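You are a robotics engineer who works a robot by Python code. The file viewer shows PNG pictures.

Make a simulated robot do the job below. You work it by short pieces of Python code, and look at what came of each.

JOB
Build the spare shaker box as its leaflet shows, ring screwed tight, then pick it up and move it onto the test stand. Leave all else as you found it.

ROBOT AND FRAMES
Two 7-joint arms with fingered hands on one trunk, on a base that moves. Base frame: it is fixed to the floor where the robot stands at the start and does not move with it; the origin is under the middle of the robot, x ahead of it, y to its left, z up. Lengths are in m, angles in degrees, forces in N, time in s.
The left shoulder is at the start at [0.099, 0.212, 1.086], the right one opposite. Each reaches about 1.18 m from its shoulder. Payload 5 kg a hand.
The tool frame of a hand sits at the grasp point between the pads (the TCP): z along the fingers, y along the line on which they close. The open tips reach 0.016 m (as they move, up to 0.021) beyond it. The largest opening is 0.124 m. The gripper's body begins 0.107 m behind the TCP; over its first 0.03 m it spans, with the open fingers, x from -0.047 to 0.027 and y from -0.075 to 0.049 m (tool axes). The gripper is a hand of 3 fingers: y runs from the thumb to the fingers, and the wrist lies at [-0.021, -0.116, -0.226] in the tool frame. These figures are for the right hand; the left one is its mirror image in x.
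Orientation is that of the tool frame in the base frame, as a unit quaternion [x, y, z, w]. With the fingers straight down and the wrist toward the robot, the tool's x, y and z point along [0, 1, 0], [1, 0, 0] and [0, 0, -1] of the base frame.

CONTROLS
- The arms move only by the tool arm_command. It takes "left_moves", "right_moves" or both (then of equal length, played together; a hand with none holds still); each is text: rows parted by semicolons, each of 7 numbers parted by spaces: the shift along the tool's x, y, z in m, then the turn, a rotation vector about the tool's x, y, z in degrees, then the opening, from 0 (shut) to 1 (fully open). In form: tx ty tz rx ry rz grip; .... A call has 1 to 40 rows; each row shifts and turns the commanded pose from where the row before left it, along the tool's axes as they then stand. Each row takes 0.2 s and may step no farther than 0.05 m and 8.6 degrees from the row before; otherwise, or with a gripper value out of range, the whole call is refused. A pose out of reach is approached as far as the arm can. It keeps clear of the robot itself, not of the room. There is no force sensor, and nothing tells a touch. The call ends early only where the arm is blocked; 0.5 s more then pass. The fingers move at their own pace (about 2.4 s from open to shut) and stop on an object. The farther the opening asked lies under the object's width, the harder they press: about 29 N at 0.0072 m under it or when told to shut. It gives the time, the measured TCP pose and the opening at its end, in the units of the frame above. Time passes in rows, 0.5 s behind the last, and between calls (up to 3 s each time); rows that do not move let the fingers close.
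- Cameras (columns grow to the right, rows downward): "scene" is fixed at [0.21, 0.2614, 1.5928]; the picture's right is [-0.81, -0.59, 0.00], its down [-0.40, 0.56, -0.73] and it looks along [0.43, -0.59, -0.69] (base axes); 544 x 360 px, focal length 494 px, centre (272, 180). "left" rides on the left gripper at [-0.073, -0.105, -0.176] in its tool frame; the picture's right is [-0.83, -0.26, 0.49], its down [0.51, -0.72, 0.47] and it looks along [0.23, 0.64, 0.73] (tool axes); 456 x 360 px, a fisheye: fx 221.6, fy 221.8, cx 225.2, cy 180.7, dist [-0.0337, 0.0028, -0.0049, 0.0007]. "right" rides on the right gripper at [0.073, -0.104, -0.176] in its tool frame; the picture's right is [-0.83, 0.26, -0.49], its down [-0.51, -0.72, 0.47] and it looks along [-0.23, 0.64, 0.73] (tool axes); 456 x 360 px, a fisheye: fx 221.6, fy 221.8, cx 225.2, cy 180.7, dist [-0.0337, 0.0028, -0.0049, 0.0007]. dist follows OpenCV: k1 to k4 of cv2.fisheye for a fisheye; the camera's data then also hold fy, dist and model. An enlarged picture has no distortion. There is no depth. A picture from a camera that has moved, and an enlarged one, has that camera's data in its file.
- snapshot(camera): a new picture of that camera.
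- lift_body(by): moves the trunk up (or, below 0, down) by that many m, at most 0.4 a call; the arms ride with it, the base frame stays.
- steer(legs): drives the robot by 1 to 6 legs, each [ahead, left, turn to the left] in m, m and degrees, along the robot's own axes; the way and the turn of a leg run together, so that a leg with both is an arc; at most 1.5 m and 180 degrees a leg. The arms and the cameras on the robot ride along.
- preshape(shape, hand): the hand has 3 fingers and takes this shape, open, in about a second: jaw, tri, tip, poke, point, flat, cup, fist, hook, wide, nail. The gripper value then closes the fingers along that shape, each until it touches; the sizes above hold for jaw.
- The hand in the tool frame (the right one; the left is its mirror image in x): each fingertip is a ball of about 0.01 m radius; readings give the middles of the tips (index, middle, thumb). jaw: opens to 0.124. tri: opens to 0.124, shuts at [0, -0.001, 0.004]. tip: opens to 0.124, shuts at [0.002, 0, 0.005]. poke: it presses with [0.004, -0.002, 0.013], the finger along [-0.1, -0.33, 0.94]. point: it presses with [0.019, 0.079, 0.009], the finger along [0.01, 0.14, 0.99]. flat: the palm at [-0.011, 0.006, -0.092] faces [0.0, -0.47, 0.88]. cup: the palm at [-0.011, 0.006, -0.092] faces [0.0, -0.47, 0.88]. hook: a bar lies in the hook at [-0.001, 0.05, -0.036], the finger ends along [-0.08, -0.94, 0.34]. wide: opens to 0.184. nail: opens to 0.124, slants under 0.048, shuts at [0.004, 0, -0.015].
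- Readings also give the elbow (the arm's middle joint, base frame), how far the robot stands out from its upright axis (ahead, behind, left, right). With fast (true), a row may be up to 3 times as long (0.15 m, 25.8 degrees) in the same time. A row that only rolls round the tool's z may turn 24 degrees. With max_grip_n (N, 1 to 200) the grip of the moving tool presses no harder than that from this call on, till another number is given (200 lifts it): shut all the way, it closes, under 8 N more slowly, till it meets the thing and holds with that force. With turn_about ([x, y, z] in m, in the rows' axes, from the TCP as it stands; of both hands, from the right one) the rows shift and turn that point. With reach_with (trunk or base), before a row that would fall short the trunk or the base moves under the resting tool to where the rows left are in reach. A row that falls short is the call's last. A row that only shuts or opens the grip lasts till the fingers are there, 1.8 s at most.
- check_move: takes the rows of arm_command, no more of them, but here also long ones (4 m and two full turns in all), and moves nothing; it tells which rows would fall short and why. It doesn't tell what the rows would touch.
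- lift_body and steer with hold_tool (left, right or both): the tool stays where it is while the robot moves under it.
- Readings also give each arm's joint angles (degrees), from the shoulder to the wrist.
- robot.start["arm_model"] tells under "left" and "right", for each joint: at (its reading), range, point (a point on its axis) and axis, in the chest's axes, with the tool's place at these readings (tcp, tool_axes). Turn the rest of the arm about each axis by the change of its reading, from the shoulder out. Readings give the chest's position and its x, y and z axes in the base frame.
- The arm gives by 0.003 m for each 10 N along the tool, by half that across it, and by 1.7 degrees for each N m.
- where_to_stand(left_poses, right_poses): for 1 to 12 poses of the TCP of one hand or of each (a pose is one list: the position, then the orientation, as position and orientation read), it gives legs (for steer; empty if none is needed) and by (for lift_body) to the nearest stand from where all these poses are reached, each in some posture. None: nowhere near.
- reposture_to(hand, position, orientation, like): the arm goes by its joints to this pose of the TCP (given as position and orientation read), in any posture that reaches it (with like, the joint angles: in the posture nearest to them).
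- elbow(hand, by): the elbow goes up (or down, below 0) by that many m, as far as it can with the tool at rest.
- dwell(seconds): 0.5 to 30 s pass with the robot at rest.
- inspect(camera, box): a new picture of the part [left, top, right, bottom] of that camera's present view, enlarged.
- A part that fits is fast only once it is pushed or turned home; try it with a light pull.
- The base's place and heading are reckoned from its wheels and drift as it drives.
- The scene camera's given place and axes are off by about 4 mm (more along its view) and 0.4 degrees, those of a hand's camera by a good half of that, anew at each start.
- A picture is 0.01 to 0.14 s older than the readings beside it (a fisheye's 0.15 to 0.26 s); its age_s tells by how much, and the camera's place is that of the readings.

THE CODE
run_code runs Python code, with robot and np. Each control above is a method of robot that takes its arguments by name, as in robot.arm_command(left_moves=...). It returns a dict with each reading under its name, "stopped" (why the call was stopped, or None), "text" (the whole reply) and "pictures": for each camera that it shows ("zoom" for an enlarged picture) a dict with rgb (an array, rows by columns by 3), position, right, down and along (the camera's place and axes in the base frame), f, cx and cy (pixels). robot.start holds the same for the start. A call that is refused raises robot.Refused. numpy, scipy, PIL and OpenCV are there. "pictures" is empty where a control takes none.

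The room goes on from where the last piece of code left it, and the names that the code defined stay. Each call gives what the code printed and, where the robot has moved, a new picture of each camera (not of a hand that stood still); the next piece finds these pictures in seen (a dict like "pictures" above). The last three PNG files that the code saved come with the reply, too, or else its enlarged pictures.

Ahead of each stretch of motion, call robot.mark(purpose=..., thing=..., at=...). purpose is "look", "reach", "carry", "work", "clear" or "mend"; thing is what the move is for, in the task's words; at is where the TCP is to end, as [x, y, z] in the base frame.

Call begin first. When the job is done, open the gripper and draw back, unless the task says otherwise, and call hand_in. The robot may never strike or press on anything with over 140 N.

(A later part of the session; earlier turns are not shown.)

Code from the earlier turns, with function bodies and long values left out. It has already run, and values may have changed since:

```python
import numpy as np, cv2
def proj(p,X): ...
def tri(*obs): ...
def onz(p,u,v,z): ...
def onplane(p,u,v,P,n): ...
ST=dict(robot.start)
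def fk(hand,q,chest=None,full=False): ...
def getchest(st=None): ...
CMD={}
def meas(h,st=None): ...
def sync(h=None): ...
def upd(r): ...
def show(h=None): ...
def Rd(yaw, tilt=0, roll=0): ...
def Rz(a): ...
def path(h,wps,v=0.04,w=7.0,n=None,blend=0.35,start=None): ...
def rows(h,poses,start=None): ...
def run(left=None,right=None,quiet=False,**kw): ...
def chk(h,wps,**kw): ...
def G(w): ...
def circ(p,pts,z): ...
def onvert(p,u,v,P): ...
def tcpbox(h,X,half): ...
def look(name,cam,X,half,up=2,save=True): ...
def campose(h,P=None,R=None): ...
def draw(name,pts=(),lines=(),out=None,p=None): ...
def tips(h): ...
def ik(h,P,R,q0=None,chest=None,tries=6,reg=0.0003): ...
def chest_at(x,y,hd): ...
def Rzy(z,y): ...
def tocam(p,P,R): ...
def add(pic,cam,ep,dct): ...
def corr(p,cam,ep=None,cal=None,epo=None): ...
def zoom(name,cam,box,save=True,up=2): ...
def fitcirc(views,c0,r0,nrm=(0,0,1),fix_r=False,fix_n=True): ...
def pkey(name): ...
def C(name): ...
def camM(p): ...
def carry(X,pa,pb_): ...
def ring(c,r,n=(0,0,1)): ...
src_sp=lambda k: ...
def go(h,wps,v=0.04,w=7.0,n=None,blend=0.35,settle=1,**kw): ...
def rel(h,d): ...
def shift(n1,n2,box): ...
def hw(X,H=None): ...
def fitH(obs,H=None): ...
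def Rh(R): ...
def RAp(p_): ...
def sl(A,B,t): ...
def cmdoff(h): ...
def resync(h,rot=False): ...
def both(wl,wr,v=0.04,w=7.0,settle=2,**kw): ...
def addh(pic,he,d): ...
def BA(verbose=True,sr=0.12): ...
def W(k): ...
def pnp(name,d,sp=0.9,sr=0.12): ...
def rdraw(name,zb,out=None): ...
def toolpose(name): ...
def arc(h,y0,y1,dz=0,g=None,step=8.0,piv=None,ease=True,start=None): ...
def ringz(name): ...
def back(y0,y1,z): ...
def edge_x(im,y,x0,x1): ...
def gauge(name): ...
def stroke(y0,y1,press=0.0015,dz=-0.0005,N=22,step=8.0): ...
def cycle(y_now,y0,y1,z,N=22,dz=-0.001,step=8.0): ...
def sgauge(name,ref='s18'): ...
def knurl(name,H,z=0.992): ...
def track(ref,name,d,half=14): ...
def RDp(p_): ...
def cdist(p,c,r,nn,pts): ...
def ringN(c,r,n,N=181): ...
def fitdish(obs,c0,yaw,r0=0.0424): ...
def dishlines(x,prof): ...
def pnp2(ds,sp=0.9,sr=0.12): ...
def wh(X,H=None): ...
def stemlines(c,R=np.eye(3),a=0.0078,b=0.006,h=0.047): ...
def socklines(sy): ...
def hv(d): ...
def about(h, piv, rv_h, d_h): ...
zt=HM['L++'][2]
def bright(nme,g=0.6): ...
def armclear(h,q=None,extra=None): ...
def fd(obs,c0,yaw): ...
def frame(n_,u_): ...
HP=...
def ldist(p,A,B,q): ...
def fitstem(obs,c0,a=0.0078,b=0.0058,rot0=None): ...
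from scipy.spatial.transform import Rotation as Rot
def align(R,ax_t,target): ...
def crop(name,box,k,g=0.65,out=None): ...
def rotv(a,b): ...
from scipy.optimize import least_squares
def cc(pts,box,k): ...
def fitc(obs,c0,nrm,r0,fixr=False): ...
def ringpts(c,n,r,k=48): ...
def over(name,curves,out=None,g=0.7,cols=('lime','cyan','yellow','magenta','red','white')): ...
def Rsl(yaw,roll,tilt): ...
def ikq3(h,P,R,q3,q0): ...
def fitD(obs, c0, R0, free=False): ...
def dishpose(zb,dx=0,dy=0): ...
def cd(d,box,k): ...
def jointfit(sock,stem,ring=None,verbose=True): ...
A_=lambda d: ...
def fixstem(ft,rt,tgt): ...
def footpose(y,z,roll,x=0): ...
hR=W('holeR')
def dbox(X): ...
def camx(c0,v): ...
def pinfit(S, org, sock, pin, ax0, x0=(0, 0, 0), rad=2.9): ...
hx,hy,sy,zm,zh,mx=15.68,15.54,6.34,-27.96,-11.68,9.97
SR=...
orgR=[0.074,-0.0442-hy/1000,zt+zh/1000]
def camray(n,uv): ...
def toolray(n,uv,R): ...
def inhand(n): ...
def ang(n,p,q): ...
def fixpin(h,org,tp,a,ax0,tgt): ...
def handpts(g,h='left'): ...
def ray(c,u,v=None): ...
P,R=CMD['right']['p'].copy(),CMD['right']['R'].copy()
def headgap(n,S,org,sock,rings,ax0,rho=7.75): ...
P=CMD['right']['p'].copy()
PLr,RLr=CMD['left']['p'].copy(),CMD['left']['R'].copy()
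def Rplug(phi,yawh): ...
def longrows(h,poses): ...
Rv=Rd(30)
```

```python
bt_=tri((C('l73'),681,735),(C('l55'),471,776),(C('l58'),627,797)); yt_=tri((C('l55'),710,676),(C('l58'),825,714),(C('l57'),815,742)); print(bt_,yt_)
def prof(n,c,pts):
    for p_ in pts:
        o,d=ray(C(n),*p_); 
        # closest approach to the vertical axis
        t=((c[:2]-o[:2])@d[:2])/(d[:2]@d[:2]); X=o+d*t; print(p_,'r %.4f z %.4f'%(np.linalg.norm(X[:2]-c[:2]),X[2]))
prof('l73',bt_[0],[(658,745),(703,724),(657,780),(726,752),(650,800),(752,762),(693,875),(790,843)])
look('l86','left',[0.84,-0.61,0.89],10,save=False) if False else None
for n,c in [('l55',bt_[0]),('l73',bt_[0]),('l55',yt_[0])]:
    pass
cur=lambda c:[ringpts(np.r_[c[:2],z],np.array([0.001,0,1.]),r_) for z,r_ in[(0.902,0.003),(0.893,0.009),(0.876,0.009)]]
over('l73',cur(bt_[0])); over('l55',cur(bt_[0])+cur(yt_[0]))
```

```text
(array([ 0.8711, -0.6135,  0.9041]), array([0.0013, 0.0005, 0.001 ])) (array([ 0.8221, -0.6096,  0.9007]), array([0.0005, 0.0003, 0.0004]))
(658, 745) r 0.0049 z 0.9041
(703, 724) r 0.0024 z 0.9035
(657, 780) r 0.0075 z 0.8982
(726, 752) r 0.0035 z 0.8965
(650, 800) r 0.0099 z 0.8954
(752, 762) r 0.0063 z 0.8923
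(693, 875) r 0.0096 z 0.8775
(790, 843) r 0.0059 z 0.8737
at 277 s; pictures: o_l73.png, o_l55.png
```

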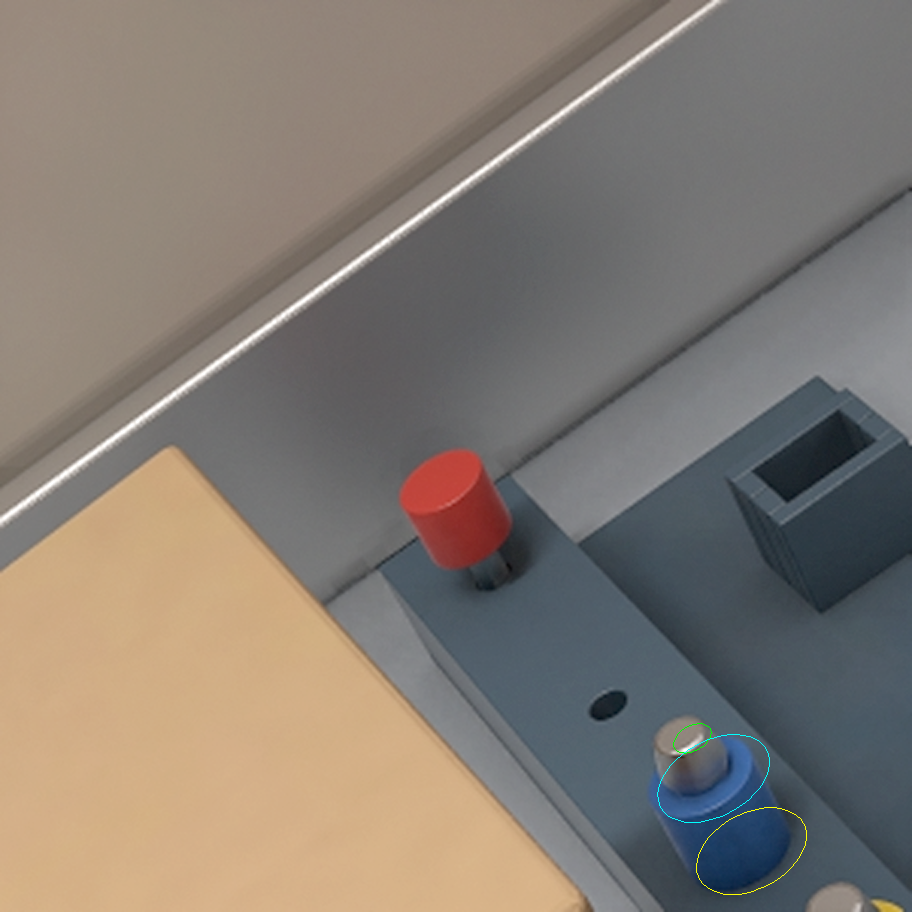

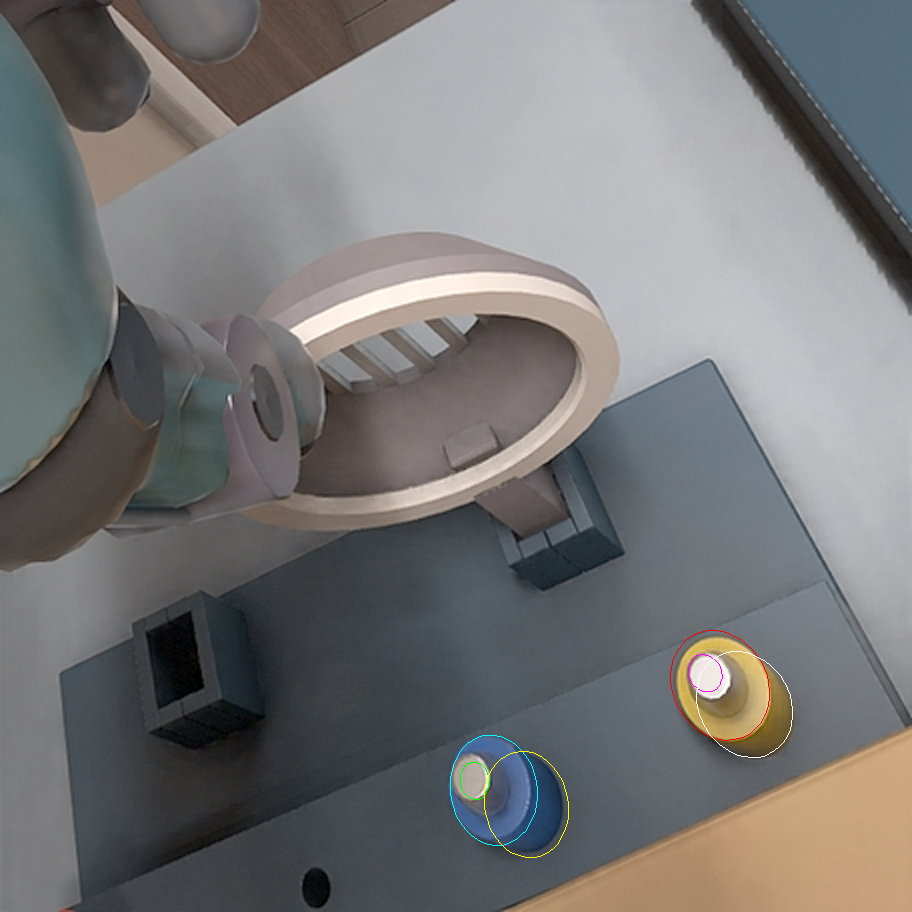

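```python
for phi in [0,5,20]:
    yawh=0; R_=Rplug(phi,yawh); org=np.array([HP[0]-0.010,HP[1],0]); Pp=org+Rz(yawh)@[-0.068-0.012,-0.017 if phi<10 else 0.017,0.879]
    poses=[(np.array([0.66,-0.65,1.02]),CMD['right']['R']),(np.array([0.80,-0.63,0.98]),Rv),(np.array([0.66,-0.64,0.99]),sl(Rv,R_,0.7)),(np.array([0.55,-0.60,0.975]),R_),(np.array([0.47,-0.53,0.93]),R_),(Pp+Rz(yawh)@[-0.045,-0.02,0.005],R_),(Pp+Rz(yawh)@[-0.035,0,0],R_),(Pp,R_)]
    print(phi,robot.check_move(right_moves=longrows('right',poses))['text'][:200].split('right fingertips')[0])
robot.mark(purpose='clear',thing='second red pin',at=(P+hv([0,-0.02,0])).tolist())
ds=[0.014,0.010,0.004,-0.006,-0.018,-0.018]; ks=[0.7,0.35,0,0,0,0]
Rr=[(P+hv([0.001,d,0]),R,0.0) for d in ds]
L=[(PLr+hv([0,-0.002*k,0]),Rz(-3*k)@RLr,CMD['left']['g']) for k in ks]
r=run(left=L,right=Rr)
look('r67','right',hR+hv([0,-0.004,0]),30,save=False); crop('r67',(0,0,912,912),1,0.5)
look('l87','left',hw([0.0,0,0.97]),110)
```

```text
0 every row is in reach

5 every row is in reach

20 every row is in reach

left p [ 0.5686 -0.4232  0.996 ] err mm [-0.0234  1.652   0.5   ] rot err [-0.11  0.   -0.06] gap 0.0955 q [85.6, 55.1, -91.1, 119.7, 93.3, -49.0, -29.5] elbow [0.4288, 0.0958, 1.2867]
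right p [ 0.6331 -0.5385  0.979 ] err mm [ 0.5936 -0.5259  2.2663] rot err [ 0.18 -0.41 -0.37] gap 0.0 q [11.1, 16.1, -8.2, 115.7, 58.9, -60.3, 73.9] elbow [0.0765, -0.7946, 0.9049]
at 279 s; pictures: scene, right, c_r67.png, l87.png
```

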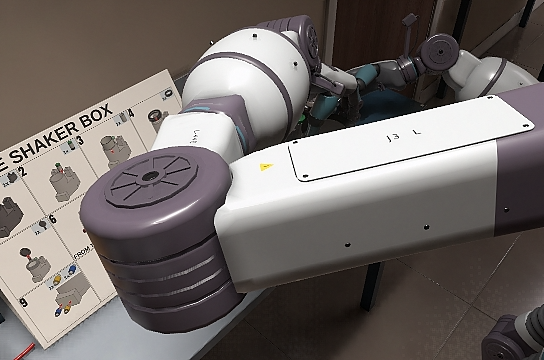

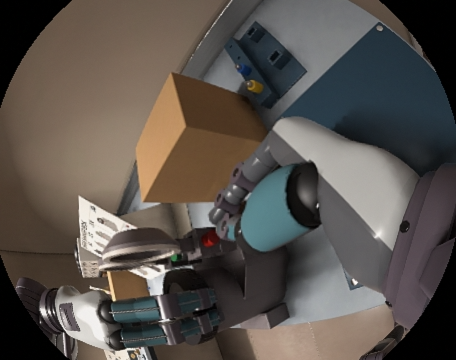

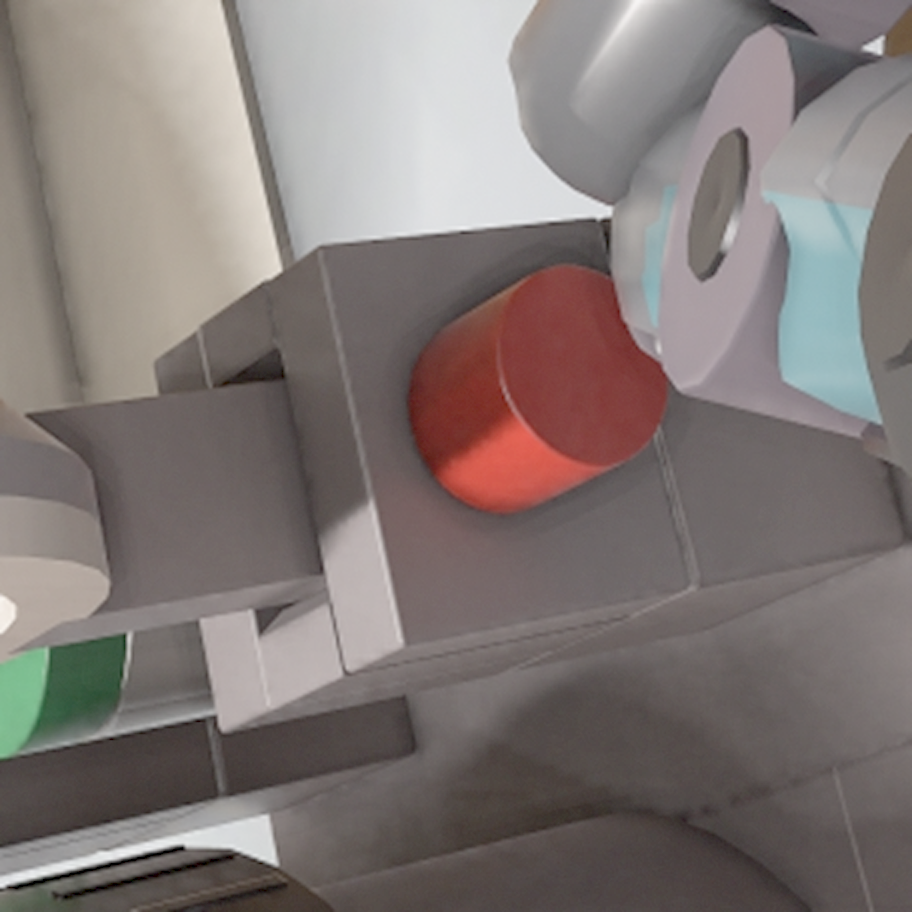

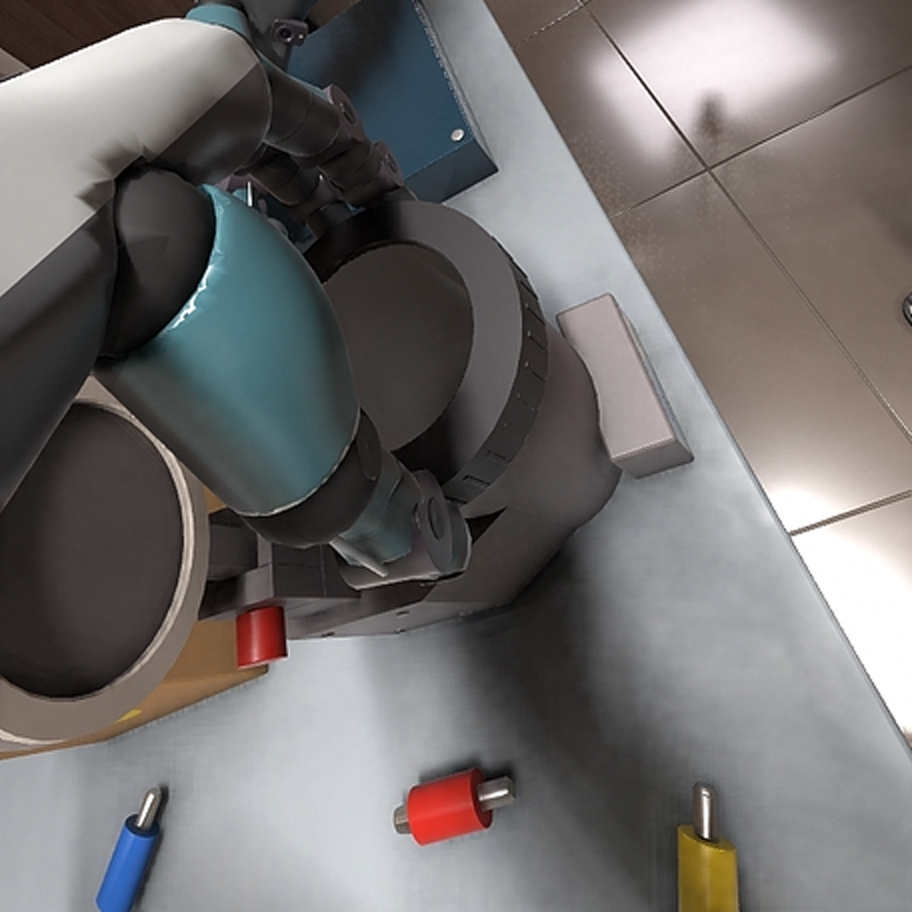

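```python
print(ST['left_fingertips'])
o=fitH([(C('l87'),{'blk top+':(677,437),'blk top-':(610,293),'blk bot':(694,460)}),(C('r67'),{'R+-':(321,246),'R--':(405,646),'R-+':(223,732),'R++':(155,361),'Rb--':(907,540)})]); print(o)
HP[:]=o[0]
sk={'R+-':(321,246),'Rs3':(268,281),'R++':(155,361),'R--':(405,646),'Rs1':(347,675),'R-+':(223,732),'Rs2':(269,708),'mfl':(258,637),'mfr':(329,601),'Rm--':(695,587),'Rm+-':(602,218),'Rb--':(907,540)}
rg={(0,7.75):[(409,400),(418,357),(420,445),(455,495),(500,514)],(13.7,7.75):[(498,350),(515,290),(565,265),(605,277),(515,410),(555,453),(600,467),(640,450),(667,395)]}
headgap('r67',SR,orgR,sk,rg,[0,1,0])
```

```text
[[-0.014, 0.0536, 0.0045], [0.0114, 0.0557, 0.005], [0.0076, -0.0604, 0.0033]]
(array([ 0.573 , -0.4239, -9.3884]), array([-4.2, -2. , -2. , -2.1, -2.8, -4.5,  0. ,  1.6, -0.5,  1.8,  0.2, -4.1, -1.4, -2.7, -1.8,  5.2]))
gap,lat,z [1.52 0.23 0.04] sd [0.62 0.15 0.4 ] cam [-0.03  0.99  0.75 -0.14  0.37 -0.29] rms 0.101
at 279 s; pictures: none, as the robot has not moved
```

```python
Rb=Rd(33); topB=np.array([0.8719,-0.6142,0.902]); PgB=np.array([0.8719,-0.6142,0.893])-Rb@[0,0.001,0]
Rr0=CMD['right']['R'].copy()
robot.mark(purpose='reach',thing='blue plug',at=PgB.tolist())
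wr=[(np.array([0.645,-0.60,1.0]),sl(Rr0,Rb,0.25),G(0.01)),(np.array([0.70,-0.645,1.02]),sl(Rr0,Rb,0.72),G(0.028))]
ps=path('right',wr,v=0.035,w=7.5); n=len(ps); print(n)
Pring2=hw([0.001,-0.0014,0.9955])
gO,gC=G(0.113),G(0.085)
L=[(PLr,RLr,gO)]*4+[(PLr+(Pring2-PLr)*t,RLr,gO) for t in(0.5,1,1)]
L+= [(Pring2,RLr,gC)]*(n+2-len(L))
r=run(left=L,right=ps+[ps[-1]]*2)
print(ST['left_fingertips'])
hR=W('holeR')
look('r68','right',hR+hv([0,-0.004,0]),26,save=False); crop('r68',(0,0,912,912),1,0.5)
look('l88','left',hw([0.0,0,0.97]),110)
```

```text
12
left p [ 0.5728 -0.4233  0.9973] err mm [-0.9994  2.1184  1.8   ] rot err [ 0.11 -0.23 -0.06] gap 0.0996 q [85.8, 54.8, -91.0, 119.0, 93.5, -49.4, -29.8] elbow [0.4314, 0.0927, 1.2868]
right p [ 0.7009 -0.6451  1.0197] err mm [ 0.9 -0.1 -0.3] rot err [ 0.07 -0.36 -0.15] gap 0.0286 q [42.0, 35.2, -25.1, 106.8, 61.1, -76.7, 22.2] elbow [0.2556, -0.9513, 1.0401]
[[-0.0128, 0.058, 0.0062], [0.0123, 0.0572, 0.0046], [-0.0013, -0.0577, 0.0035]]
at 282 s; pictures: scene, right, left, c_r68.png, l88.png
```

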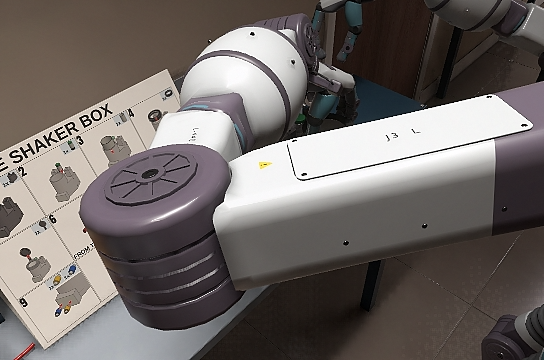

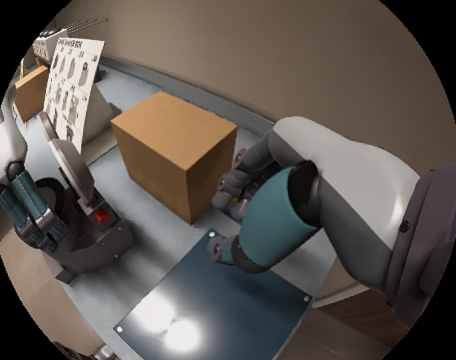

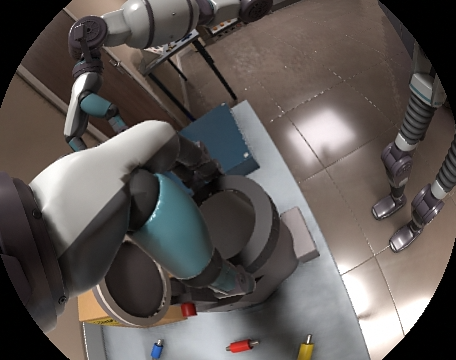

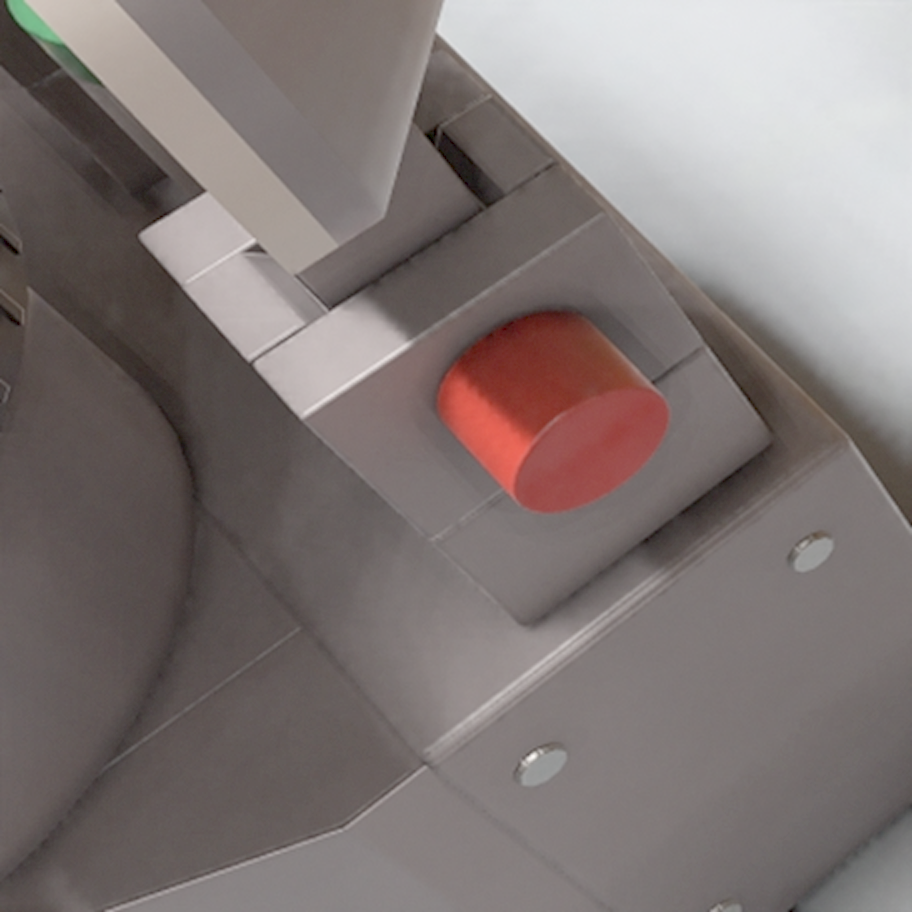

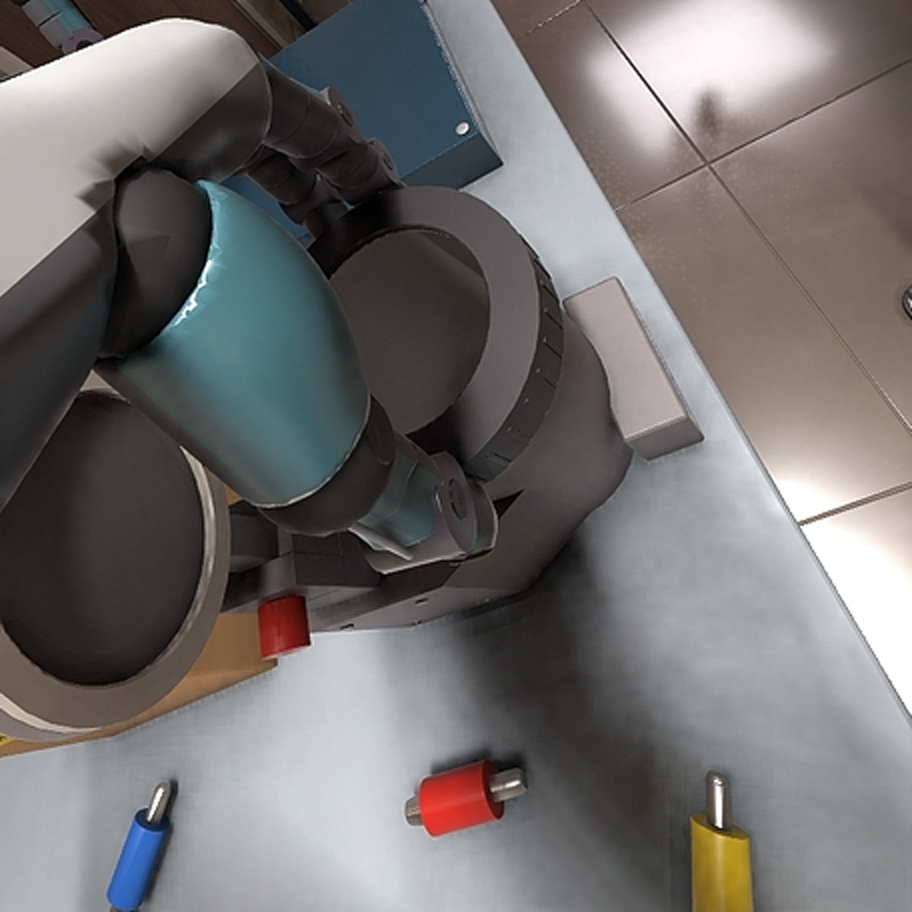

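```python
def headgap2(views,S,org,ax0,hl=13.7):
    toW=lambda v: hw(np.array(org)+np.array(v)/1000); ax0=np.array(ax0,float); e1=np.cross(ax0,[0,0,1.]); cams={n:C(n) for n in views}
    def f(x):
        out=[x[1]/1.0*0.1,x[2]/1.0*0.1,x[3]/0.5*0.1]; Aw=hv(ax0)
        for i,(n,(sock,rings)) in enumerate(views.items()):
            v=x[4+6*i:10+6*i]; c=camx(cams[n],v); out+=list(v[:3]/10*0.1)+list(v[3:]/2.5*0.1)
            sc=np.linalg.norm(c['position']-toW([0,0,0]))/c['f']*1000
            for k,uv in sock.items(): out+=list((proj(c,toW(S[k]))-np.array(uv))*sc)
            for (s,r_),uv in rings.items():
                cc_=toW(-ax0*(x[0]+s+(x[3] if s>0 else 0))+e1*x[1]+np.array([0,0,x[2]]))
                for p_ in uv:
                    d=ray(c,p_); t=((cc_-c['position'])@Aw)/(d@Aw); out.append((np.linalg.norm(c['position']+d*t-cc_)*1000-r_)*0.7)
        return np.array(out)
    s=least_squares(f,np.zeros(4+6*len(views))+0.01); cov=np.linalg.inv(s.jac.T@s.jac)*0.015
    print('gap,lat,z,dlen',np.round(s.x[:4],2),'sd',np.round(np.sqrt(np.diag(cov))[:4],2),'rms',round(np.sqrt(np.mean(s.fun**2)),3))
SR['Rb+-']=np.array([hx,0,-51-zh])
sk68={'R+-':(603,212),'Rs3':(555,163),'R--':(304,418),'Rs1':(251,363),'R-+':(139,235),'Rs2':(186,284),'Rm--':(430,543),'Rm+-':(707,346),'Rb--':(528,627),'Rb+-':(774,440)}
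rg68={(0,7.75):[(438,405),(447,372),(485,334),(530,314),(570,312)],(13.7,7.75):[(513,487),(528,445),(575,406),(630,389),(660,396),(668,420),(640,470),(590,503),(545,513)]}
headgap2({'r67':(sk,rg),'r68':(sk68,rg68)},SR,orgR,[0,1,0])
o=fitH([(C('l88'),{'blk top+':(688,418),'blk top-':(617,276),'blk bot':(705,440)}),(C('r68'),{k:sk68[k] for k in['R+-','R--','R-+','Rb--']})]); print(o); HP[:]=o[0]
```

```text
gap,lat,z,dlen [ 0.7   0.38 -0.45  0.07] sd [0.25 0.07 0.22 0.1 ] rms 0.129
(array([ 0.5722, -0.4233, -6.6766]), array([ 1.1, -0.7, -1.3,  2.1,  0.5, -0.6, -0.3,  0.2,  0.4, -1.2,  3.4,  4.6, -3.8, -3. ]))
at 282 s; pictures: none, as the robot has not moved
```

```python
SL={k:np.array(v)*[1,-1,1] for k,v in SR.items()}; orgL=[0.074,0.0442+hy/1000,zt+zh/1000]
HPs=HP.copy(); HP[:]=[0.5687,-0.4235,-3.5]
headgap2({'l85':({'R--':(418,472),'Rs1':(411,394),'Rm--':(538,473),'Rb--':(619,472),'mfr':(376,405)},{(0,7.75):[(329,531),(345,520),(400,503),(442,500)],(13.7,7.75):[(340,656),(390,637),(458,618),(400,646)]}),
 's40':({'R--':(444,450),'R-+':(533,378),'Rb--':(440,627),'Rs1':(472,430),'Rm--':(441,550),'Rb+-':(332,571),'Rm-+':(527,482)},{(0,7.75):[(375,436),(400,450),(410,472)],(13.7,7.75):[(317,485),(335,470),(360,485),(371,512),(355,529),(330,515)]})},SL,orgL,[0,-1,0])
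HP[:]=HPs
look('l89','left',hw([0.074,0.065,0.976]),22,save=False); crop('l89',(0,0,912,912),1,0.5)
```

```text
gap,lat,z,dlen [ 0.68  0.12 -1.25  0.12] sd [0.09 0.15 0.19 0.07] rms 0.259
at 282 s; pictures: c_l89.png
```

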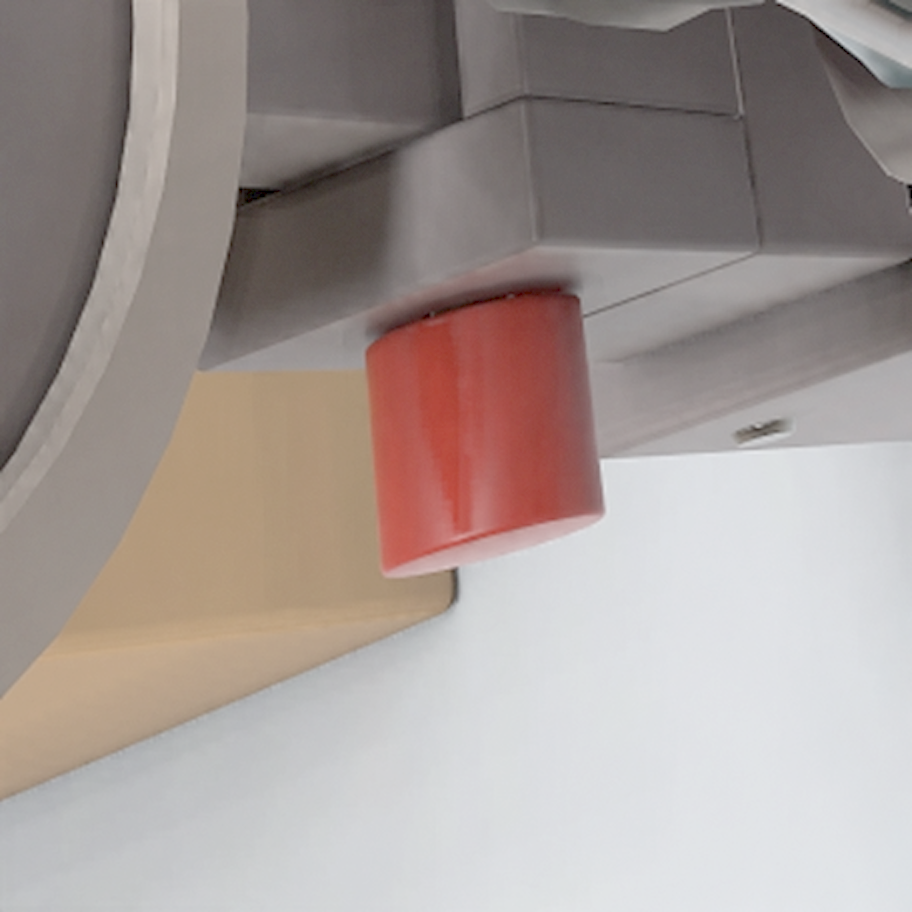

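```python
wr=[(np.array([0.835,-0.66,0.975]),Rb,G(0.028)),(PgB+[-0.002,-0.006,0.04],Rb,G(0.028))]
ps=path('right',wr,v=0.025,w=7.5); n=len(ps)+3; ps+=[ps[-1]]*3; print(n)
P0,R0_=CMD['left']['p'].copy(),CMD['left']['R'].copy(); dS=np.array([-0.014,0.0015,0])
ts=[0,0.1,0.3,0.55,0.8,0.95,1]; zs=[0.001,0.002,0.002,0.002,0.002,0.001,0]
L=[(P0+dS*t+[0,0,z_],Rz(5*t)@R0_,gC) for t,z_ in zip(ts,zs)]; L+=[L[-1]]*(n-len(L))
r=run(left=L,right=ps)
print(ST['left_fingertips'],ST['right_fingertips'])
look('r69','right',topB+[0,0,0.005],60)
look('l90','left',hw([0.0,0,0.97]),110)
```

```text
13
left p [ 0.5612 -0.4227  0.9969] err mm [1.4006 1.2184 1.4   ] rot err [ 0.23 -0.11 -0.13] gap 0.0997 q [85.4, 56.2, -91.4, 122.4, 87.7, -47.6, -21.0] elbow [0.4224, 0.0992, 1.2869]
right p [ 0.8698 -0.6205  0.9338] err mm [0.7387 0.2446 0.8   ] rot err [ 0.19 -0.37 -0.13] gap 0.0286 q [57.3, 22.6, -40.3, 77.8, 48.9, -67.0, -8.3] elbow [0.3772, -0.8619, 1.0751]
[[-0.0128, 0.058, 0.0062], [0.0125, 0.0583, 0.0054], [0.0003, -0.0581, 0.0041]] [[0.0122, 0.0233, 0.0048], [-0.0123, 0.0248, 0.005], [-0.0001, -0.0246, 0.0039]]
at 284 s; pictures: scene, right, left, r69.png, l90.png
```

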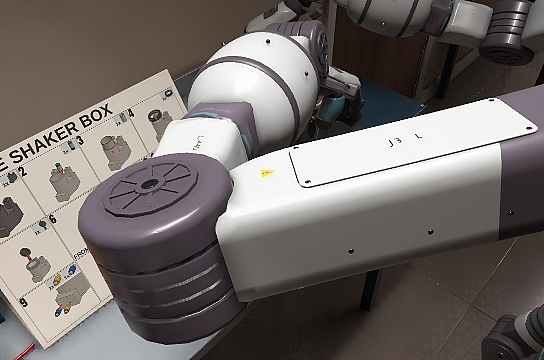

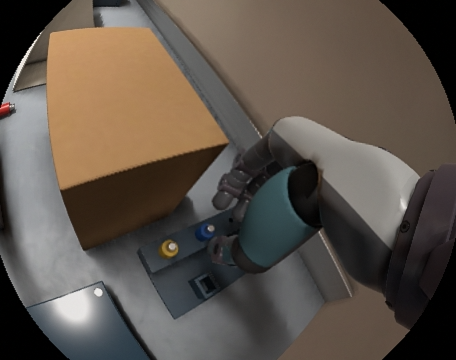

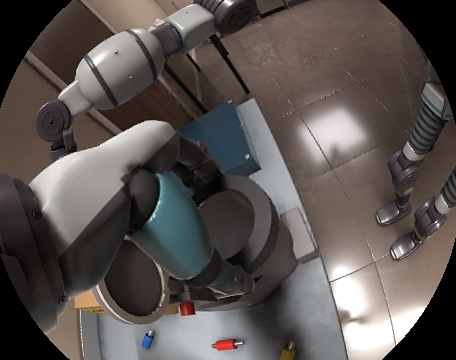

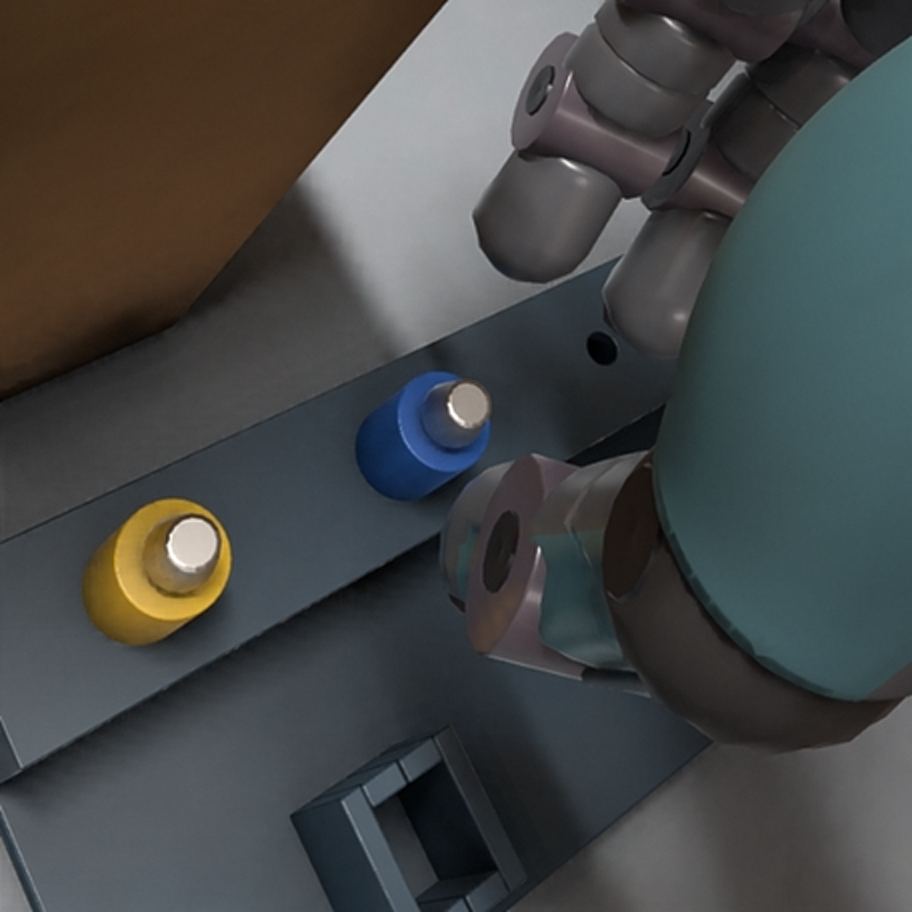

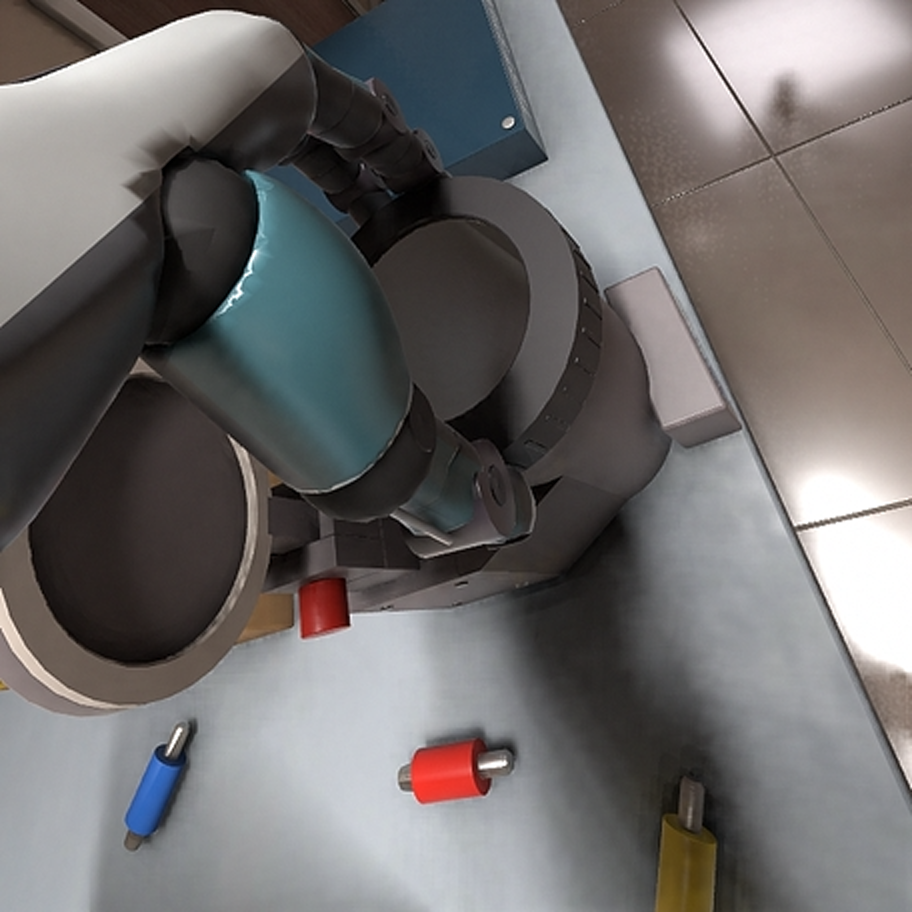

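```python
c=C('r69')
for z in [0.900,0.902,0.904]: print(z,np.round(onz(c,467,404,z),4),np.round(onz(c,193,543,z),4))
for z in [0.891,0.893,0.895]: print(z,np.round(onz(c,443.5,422,z),4),np.round(onz(c,172,560,z),4))
print(onz(c,602,347,0.876))
print(tri((c,467,404),(C('l55'),471,776)),tri((c,193,543),(C('l55'),710,676)))
print(circ(c,[(397,415),(410,385),(440,372),(490,432),(475,463),(445,473),(410,452)],0.893))
print(circ(c,[(357,450),(365,478),(385,495),(410,499)],0.876))
print('box corner',onz(c,188,312,0.851))
```

```text
0.9 [ 0.8731 -0.6125  0.9   ] [ 0.8231 -0.6072  0.9   ]
0.902 [ 0.8718 -0.6126  0.902 ] [ 0.8223 -0.6073  0.902 ]
0.904 [ 0.8705 -0.6126  0.904 ] [ 0.8215 -0.6074  0.904 ]
0.891 [ 0.8731 -0.6127  0.891 ] [ 0.8228 -0.6073  0.891 ]
0.893 [ 0.8719 -0.6127  0.893 ] [ 0.8221 -0.6074  0.893 ]
0.895 [ 0.8706 -0.6127  0.895 ] [ 0.8213 -0.6074  0.895 ]
[ 0.9213 -0.6177  0.876 ]
(array([ 0.8698, -0.6129,  0.9058]), array([0.0005, 0.0005])) (array([ 0.8209, -0.6076,  0.906 ]), array([0.0002, 0.0002]))
(array([ 0.872 , -0.6128]), np.float64(0.008439736240533256), array([ 0.0001, -0.0001,  0.0001,  0.    , -0.0001,  0.0001, -0.    ]))
(array([ 0.8714, -0.6128]), np.float64(0.007844178109592426), array([-0.    ,  0.0001, -0.0001,  0.    ]))
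box corner [ 0.8643 -0.5689  0.851 ]
at 284 s; pictures: none, as the robot has not moved
```

```python
PgB=np.array([0.8718,-0.6130,0.8935])-Rb@[0,0.001,0]-np.array([0.0005,0.0002,0.001])
r=go('right',[(PgB+[0,0,0.022],None,None),(PgB,None,None)],v=0.009,settle=1)
r=run(right=[(PgB,Rb,0.0),(PgB,Rb,0.0)],max_grip_n=16)
print(ST['right_fingertips'])
look('r70','right',topB+[0,0,-0.005],45)
```

```text
right p [ 0.8726 -0.6137  0.8933] err mm [2.1387 0.0446 0.8   ] rot err [ 0.19 -0.37 -0.13] gap 0.0286 q [55.7, 21.3, -40.9, 74.9, 48.0, -63.6, -9.8] elbow [0.372, -0.8511, 1.0654]
right p [ 0.8725 -0.6142  0.8934] err mm [ 2.0387 -0.4554  0.9   ] rot err [ 0.19 -0.37 -0.13] gap 0.0075 q [55.7, 21.3, -40.9, 74.9, 47.9, -63.6, -9.8] elbow [0.3725, -0.8512, 1.0635]
[[0.0134, 0.0124, 0.0043], [-0.0134, 0.0103, 0.0054], [0.0001, -0.015, 0.0027]]
at 288 s; pictures: scene, right, r70.png
```

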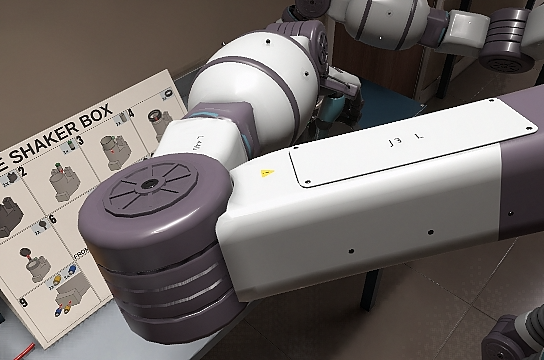

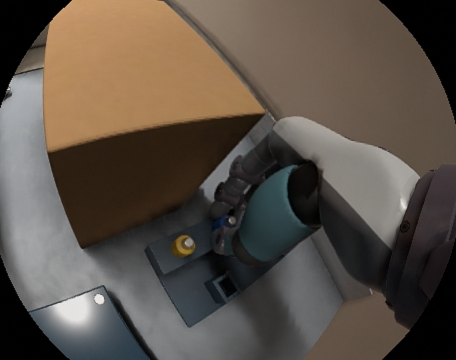

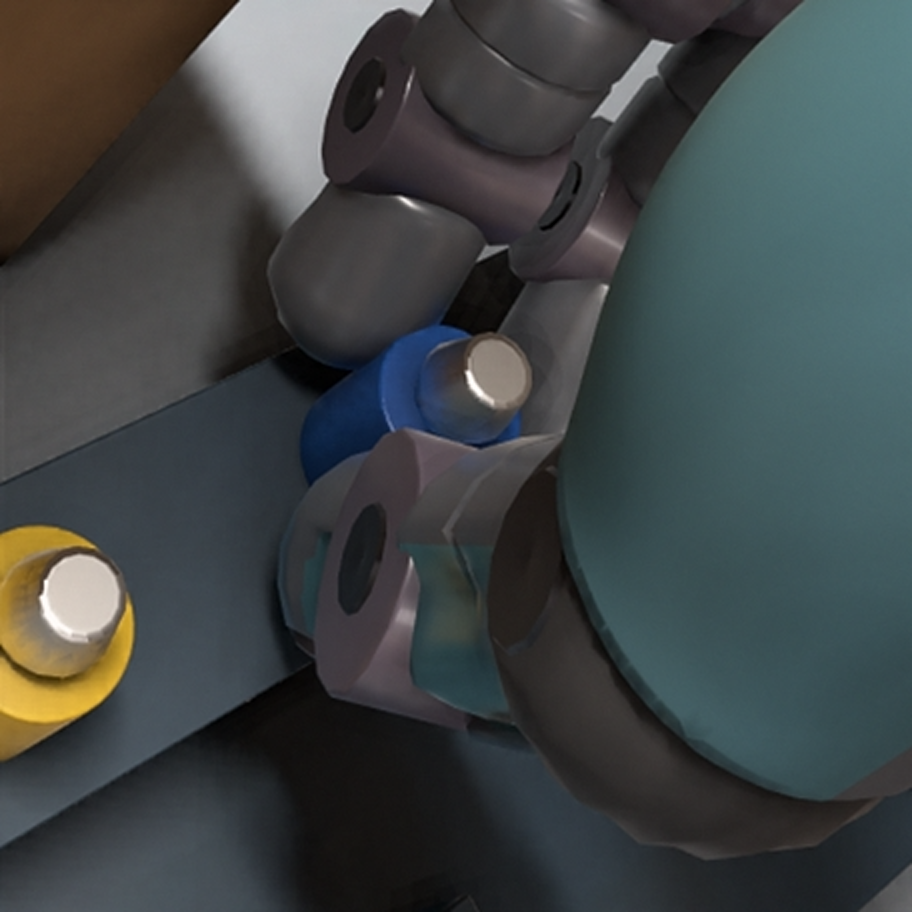

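```python
o=fitH([(C('l90'),{'blk top+':(726,407),'blk top-':(657,266),'blk bot':(742,429)})]); print(o); HP[:]=o[0]
robot.mark(purpose='carry',thing='blue plug',at=hw([-0.105,0.017,0.879]).tolist())
P0=CMD['right']['p'].copy()
r=go('right',[(P0+[0,0,0.008],None,None),(P0+[0,-0.002,0.035],None,None),(P0+[-0.015,-0.035,0.07],None,None)],v=0.011,settle=2)
print(ST['right_fingertips'])
look('r71','right',CMD['right']['p']+[0,0,-0.012],35)
```

```text
(array([ 0.5586, -0.4244, -3.3173]), array([-0.5, -0.6,  0.8,  1.9, -0.1, -0.9]))
right p [ 0.8569 -0.649   0.9647] err mm [ 1.4387 -0.2554  2.2   ] rot err [ 0.14 -0.47 -0.13] gap 0.0074 q [57.3, 25.7, -38.4, 81.8, 51.0, -70.0, -8.3] elbow [0.3707, -0.8872, 1.0825]
[[0.0134, 0.0124, 0.0043], [-0.0117, 0.01, 0.005], [0.0001, -0.015, 0.0027]]
at 290 s; pictures: scene, right, r71.png
```

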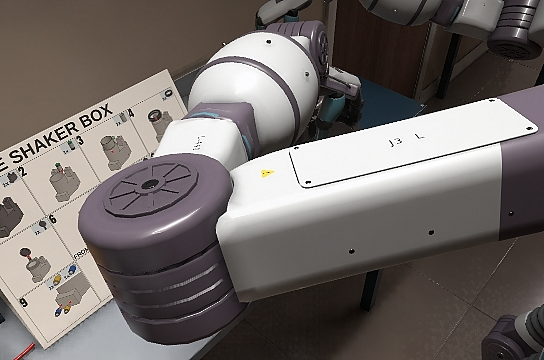

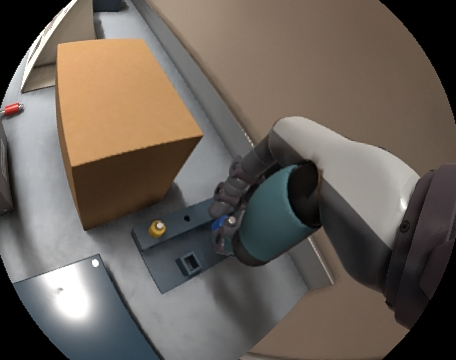

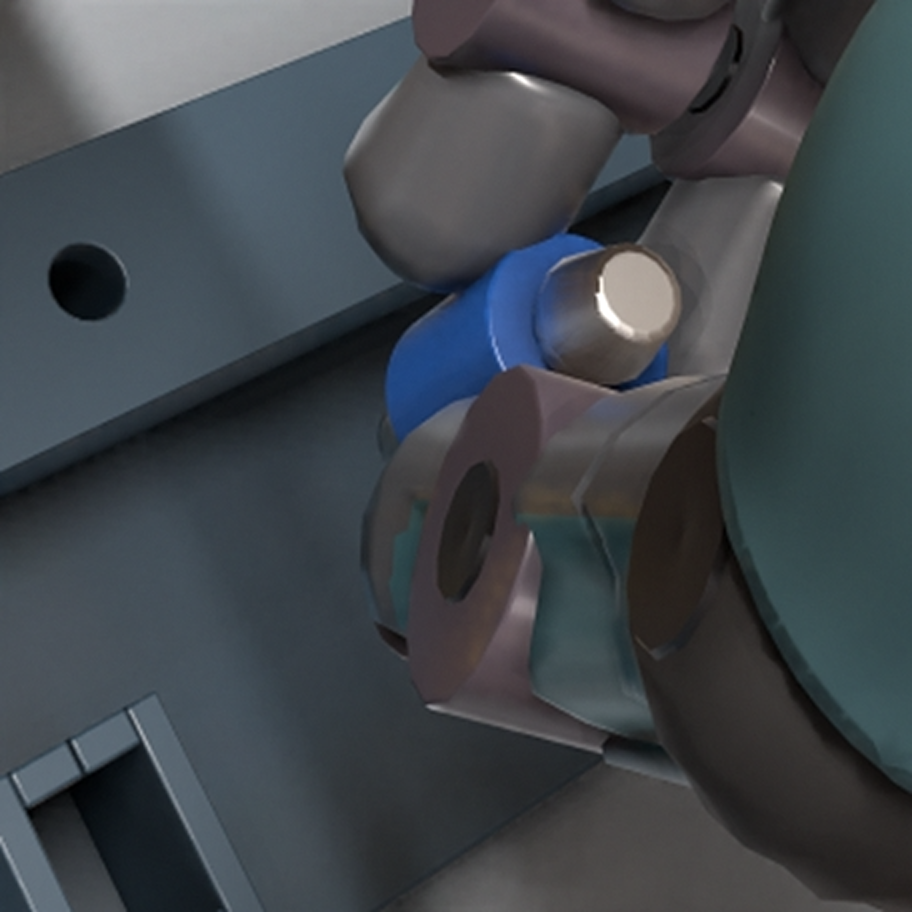

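```python
phi=20
RiB=Rplug(phi,HP[2]); tipB=np.array([0,0.001,0.030])
portB=hw([-0.068,0.017,0.8792])
PhB=portB+hv([-0.012,0,0])-RiB@tipB
def obst(X):
    # distances to stand, table, housing tube/body, left fingers
    out={}
    ex=np.array([0.993,-0.12]); ey=np.array([0.12,0.993])
    def boxd(o,lx,ly,z0,z1):
        d=X[:,:2]-o; a=d@ex; b=d@ey
        return np.sqrt(np.maximum(0,np.maximum(lx[0]-a,a-lx[1]))**2+np.maximum(0,np.maximum(ly[0]-b,b-ly[1]))**2+np.maximum(0,np.maximum(z0-X[:,2],X[:,2]-z1))**2)
    out['stand']=boxd(np.array([0.517,-0.577]),(0,0.23),(-0.2,0),0.85,0.892)
    out['table']=boxd(np.array([0.4783,-0.5173]),(0,0.6),(-0.3,1.5),0.80,0.851)
    out['box']=boxd(np.array([0.743,-0.562]),(0,0.122),(0,0.18),0.85,1.005)
    H=np.array([wh(x) for x in X]); out['tube']=np.sqrt(np.maximum(0,np.hypot(H[:,0],H[:,1])-0.053)**2+np.maximum(0,H[:,2]-1.003)**2)
    out['lfing']=np.sqrt(np.maximum(0,abs(H[:,0])-0.03)**2+np.maximum(0,abs(H[:,1])-0.1)**2+np.maximum(0,0.975-H[:,2])**2)
    out['pin']=np.sqrt(np.maximum(0,abs(H[:,0]-0.07)-0.03)**2+np.maximum(0,abs(H[:,1])-0.088)**2+np.maximum(0,H[:,2]-1.092)**2)
    return out
def clear(h,ps,g=0.06,extra=[(0,0,0.03,0.005)]):
    hp_=np.r_[handpts(g),np.array(extra),[(0.073 if h=='right' else -0.073,-0.104,-0.176,0.025)]]; best={}
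    for i,(P_,R_,_) in enumerate(ps):
        o=obst(P_+hp_[:,:3]@R_.T)
        for k,v in o.items():
            m=(v-hp_[:,3]).min()
            if k not in best or m<best[k][0]: best[k]=(round(m,3),i)
    return best
wps=[(np.array([0.70,-0.66,0.99]),sl(Rb,RiB,0.55),None),(np.array([0.55,-0.605,0.985]),sl(Rb,RiB,0.97),None),(np.array([0.452,-0.525,0.935]),RiB,None),(PhB+hv([-0.014,-0.03,0.006]),RiB,None),(PhB+hv([-0.008,0,0.001]),RiB,None),(PhB,RiB,None)]
ps=path('right',wps,v=0.035,w=7.5); print(len(ps),clear('right',ps))
t_=chk('right',wps,v=0.035,w=7.5)['text']
```

```text
28 {'stand': (np.float64(0.037), 18), 'table': (np.float64(0.027), 27), 'box': (np.float64(0.02), 6), 'tube': (np.float64(0.024), 27), 'lfing': (np.float64(0.029), 20), 'pin': (np.float64(0.042), 13)}
every row is in reach
right fingertips at the last pose, as now bent (base frame): [[0.456, -0.41, 0.864], [0.457, -0.387, 0.874], [0.454, -0.406, 0.894]]
at 290 s; pictures: scene
```

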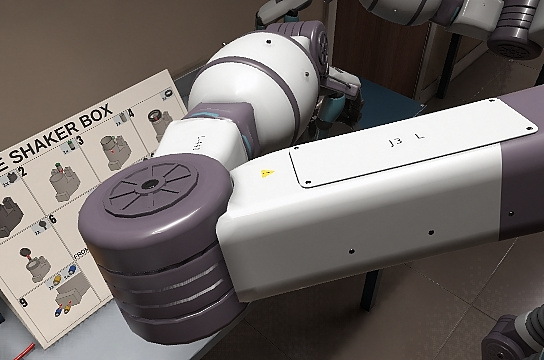

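```python
wps[0]=(np.array([0.70,-0.675,0.995]),sl(Rb,RiB,0.55),None)
ps=path('right',wps,v=0.035,w=7.5); ps+=[ps[-1]]*3; n=len(ps)
PLh,RLh=CMD['left']['p'].copy(),CMD['left']['R'].copy()
L=[(PLh,RLh,gC)]*(n-8)+[(PLh+[0,0,-0.0012*k],RLh,gC) for k in [1,2,3,4,5,5,5,5]]
r=run(left=L,right=ps)
print(ST['right_fingertips'],ST['left_fingertips'])
look('l91','left',portB+hv([-0.012,-0.012,0]),30,save=False); look('r72','right',portB+hv([-0.008,-0.012,0]),50,save=False)
crop('l91',(0,0,912,912),1,0.7); crop('r72',(0,0,912,912),1,0.6)
```

```text
left p [ 0.5597 -0.4232  0.9962] err mm [-0.0994  0.7184  6.7   ] rot err [ 0.   -0.34  0.21] gap 0.0986 q [85.1, 56.2, -91.4, 122.4, 87.2, -47.3, -20.6] elbow [0.4205, 0.0998, 1.2884]
right p [ 0.4505 -0.4007  0.8786] err mm [ 0.7967  0.7497 -1.5397] rot err [-0.25 -0.39 -0.07] gap 0.0059 q [38.0, 24.3, -95.9, 125.9, -29.9, -88.4, -76.7] elbow [0.2352, -0.8514, 0.963]
[[0.0122, 0.0118, 0.0043], [-0.0134, 0.009, 0.0049], [0.0002, -0.0139, 0.0033]] [[-0.0135, 0.0575, 0.0055], [0.0117, 0.0566, 0.0048], [0.0, -0.0576, 0.0044]]
at 296 s; pictures: scene, right, c_l91.png, c_r72.png
```

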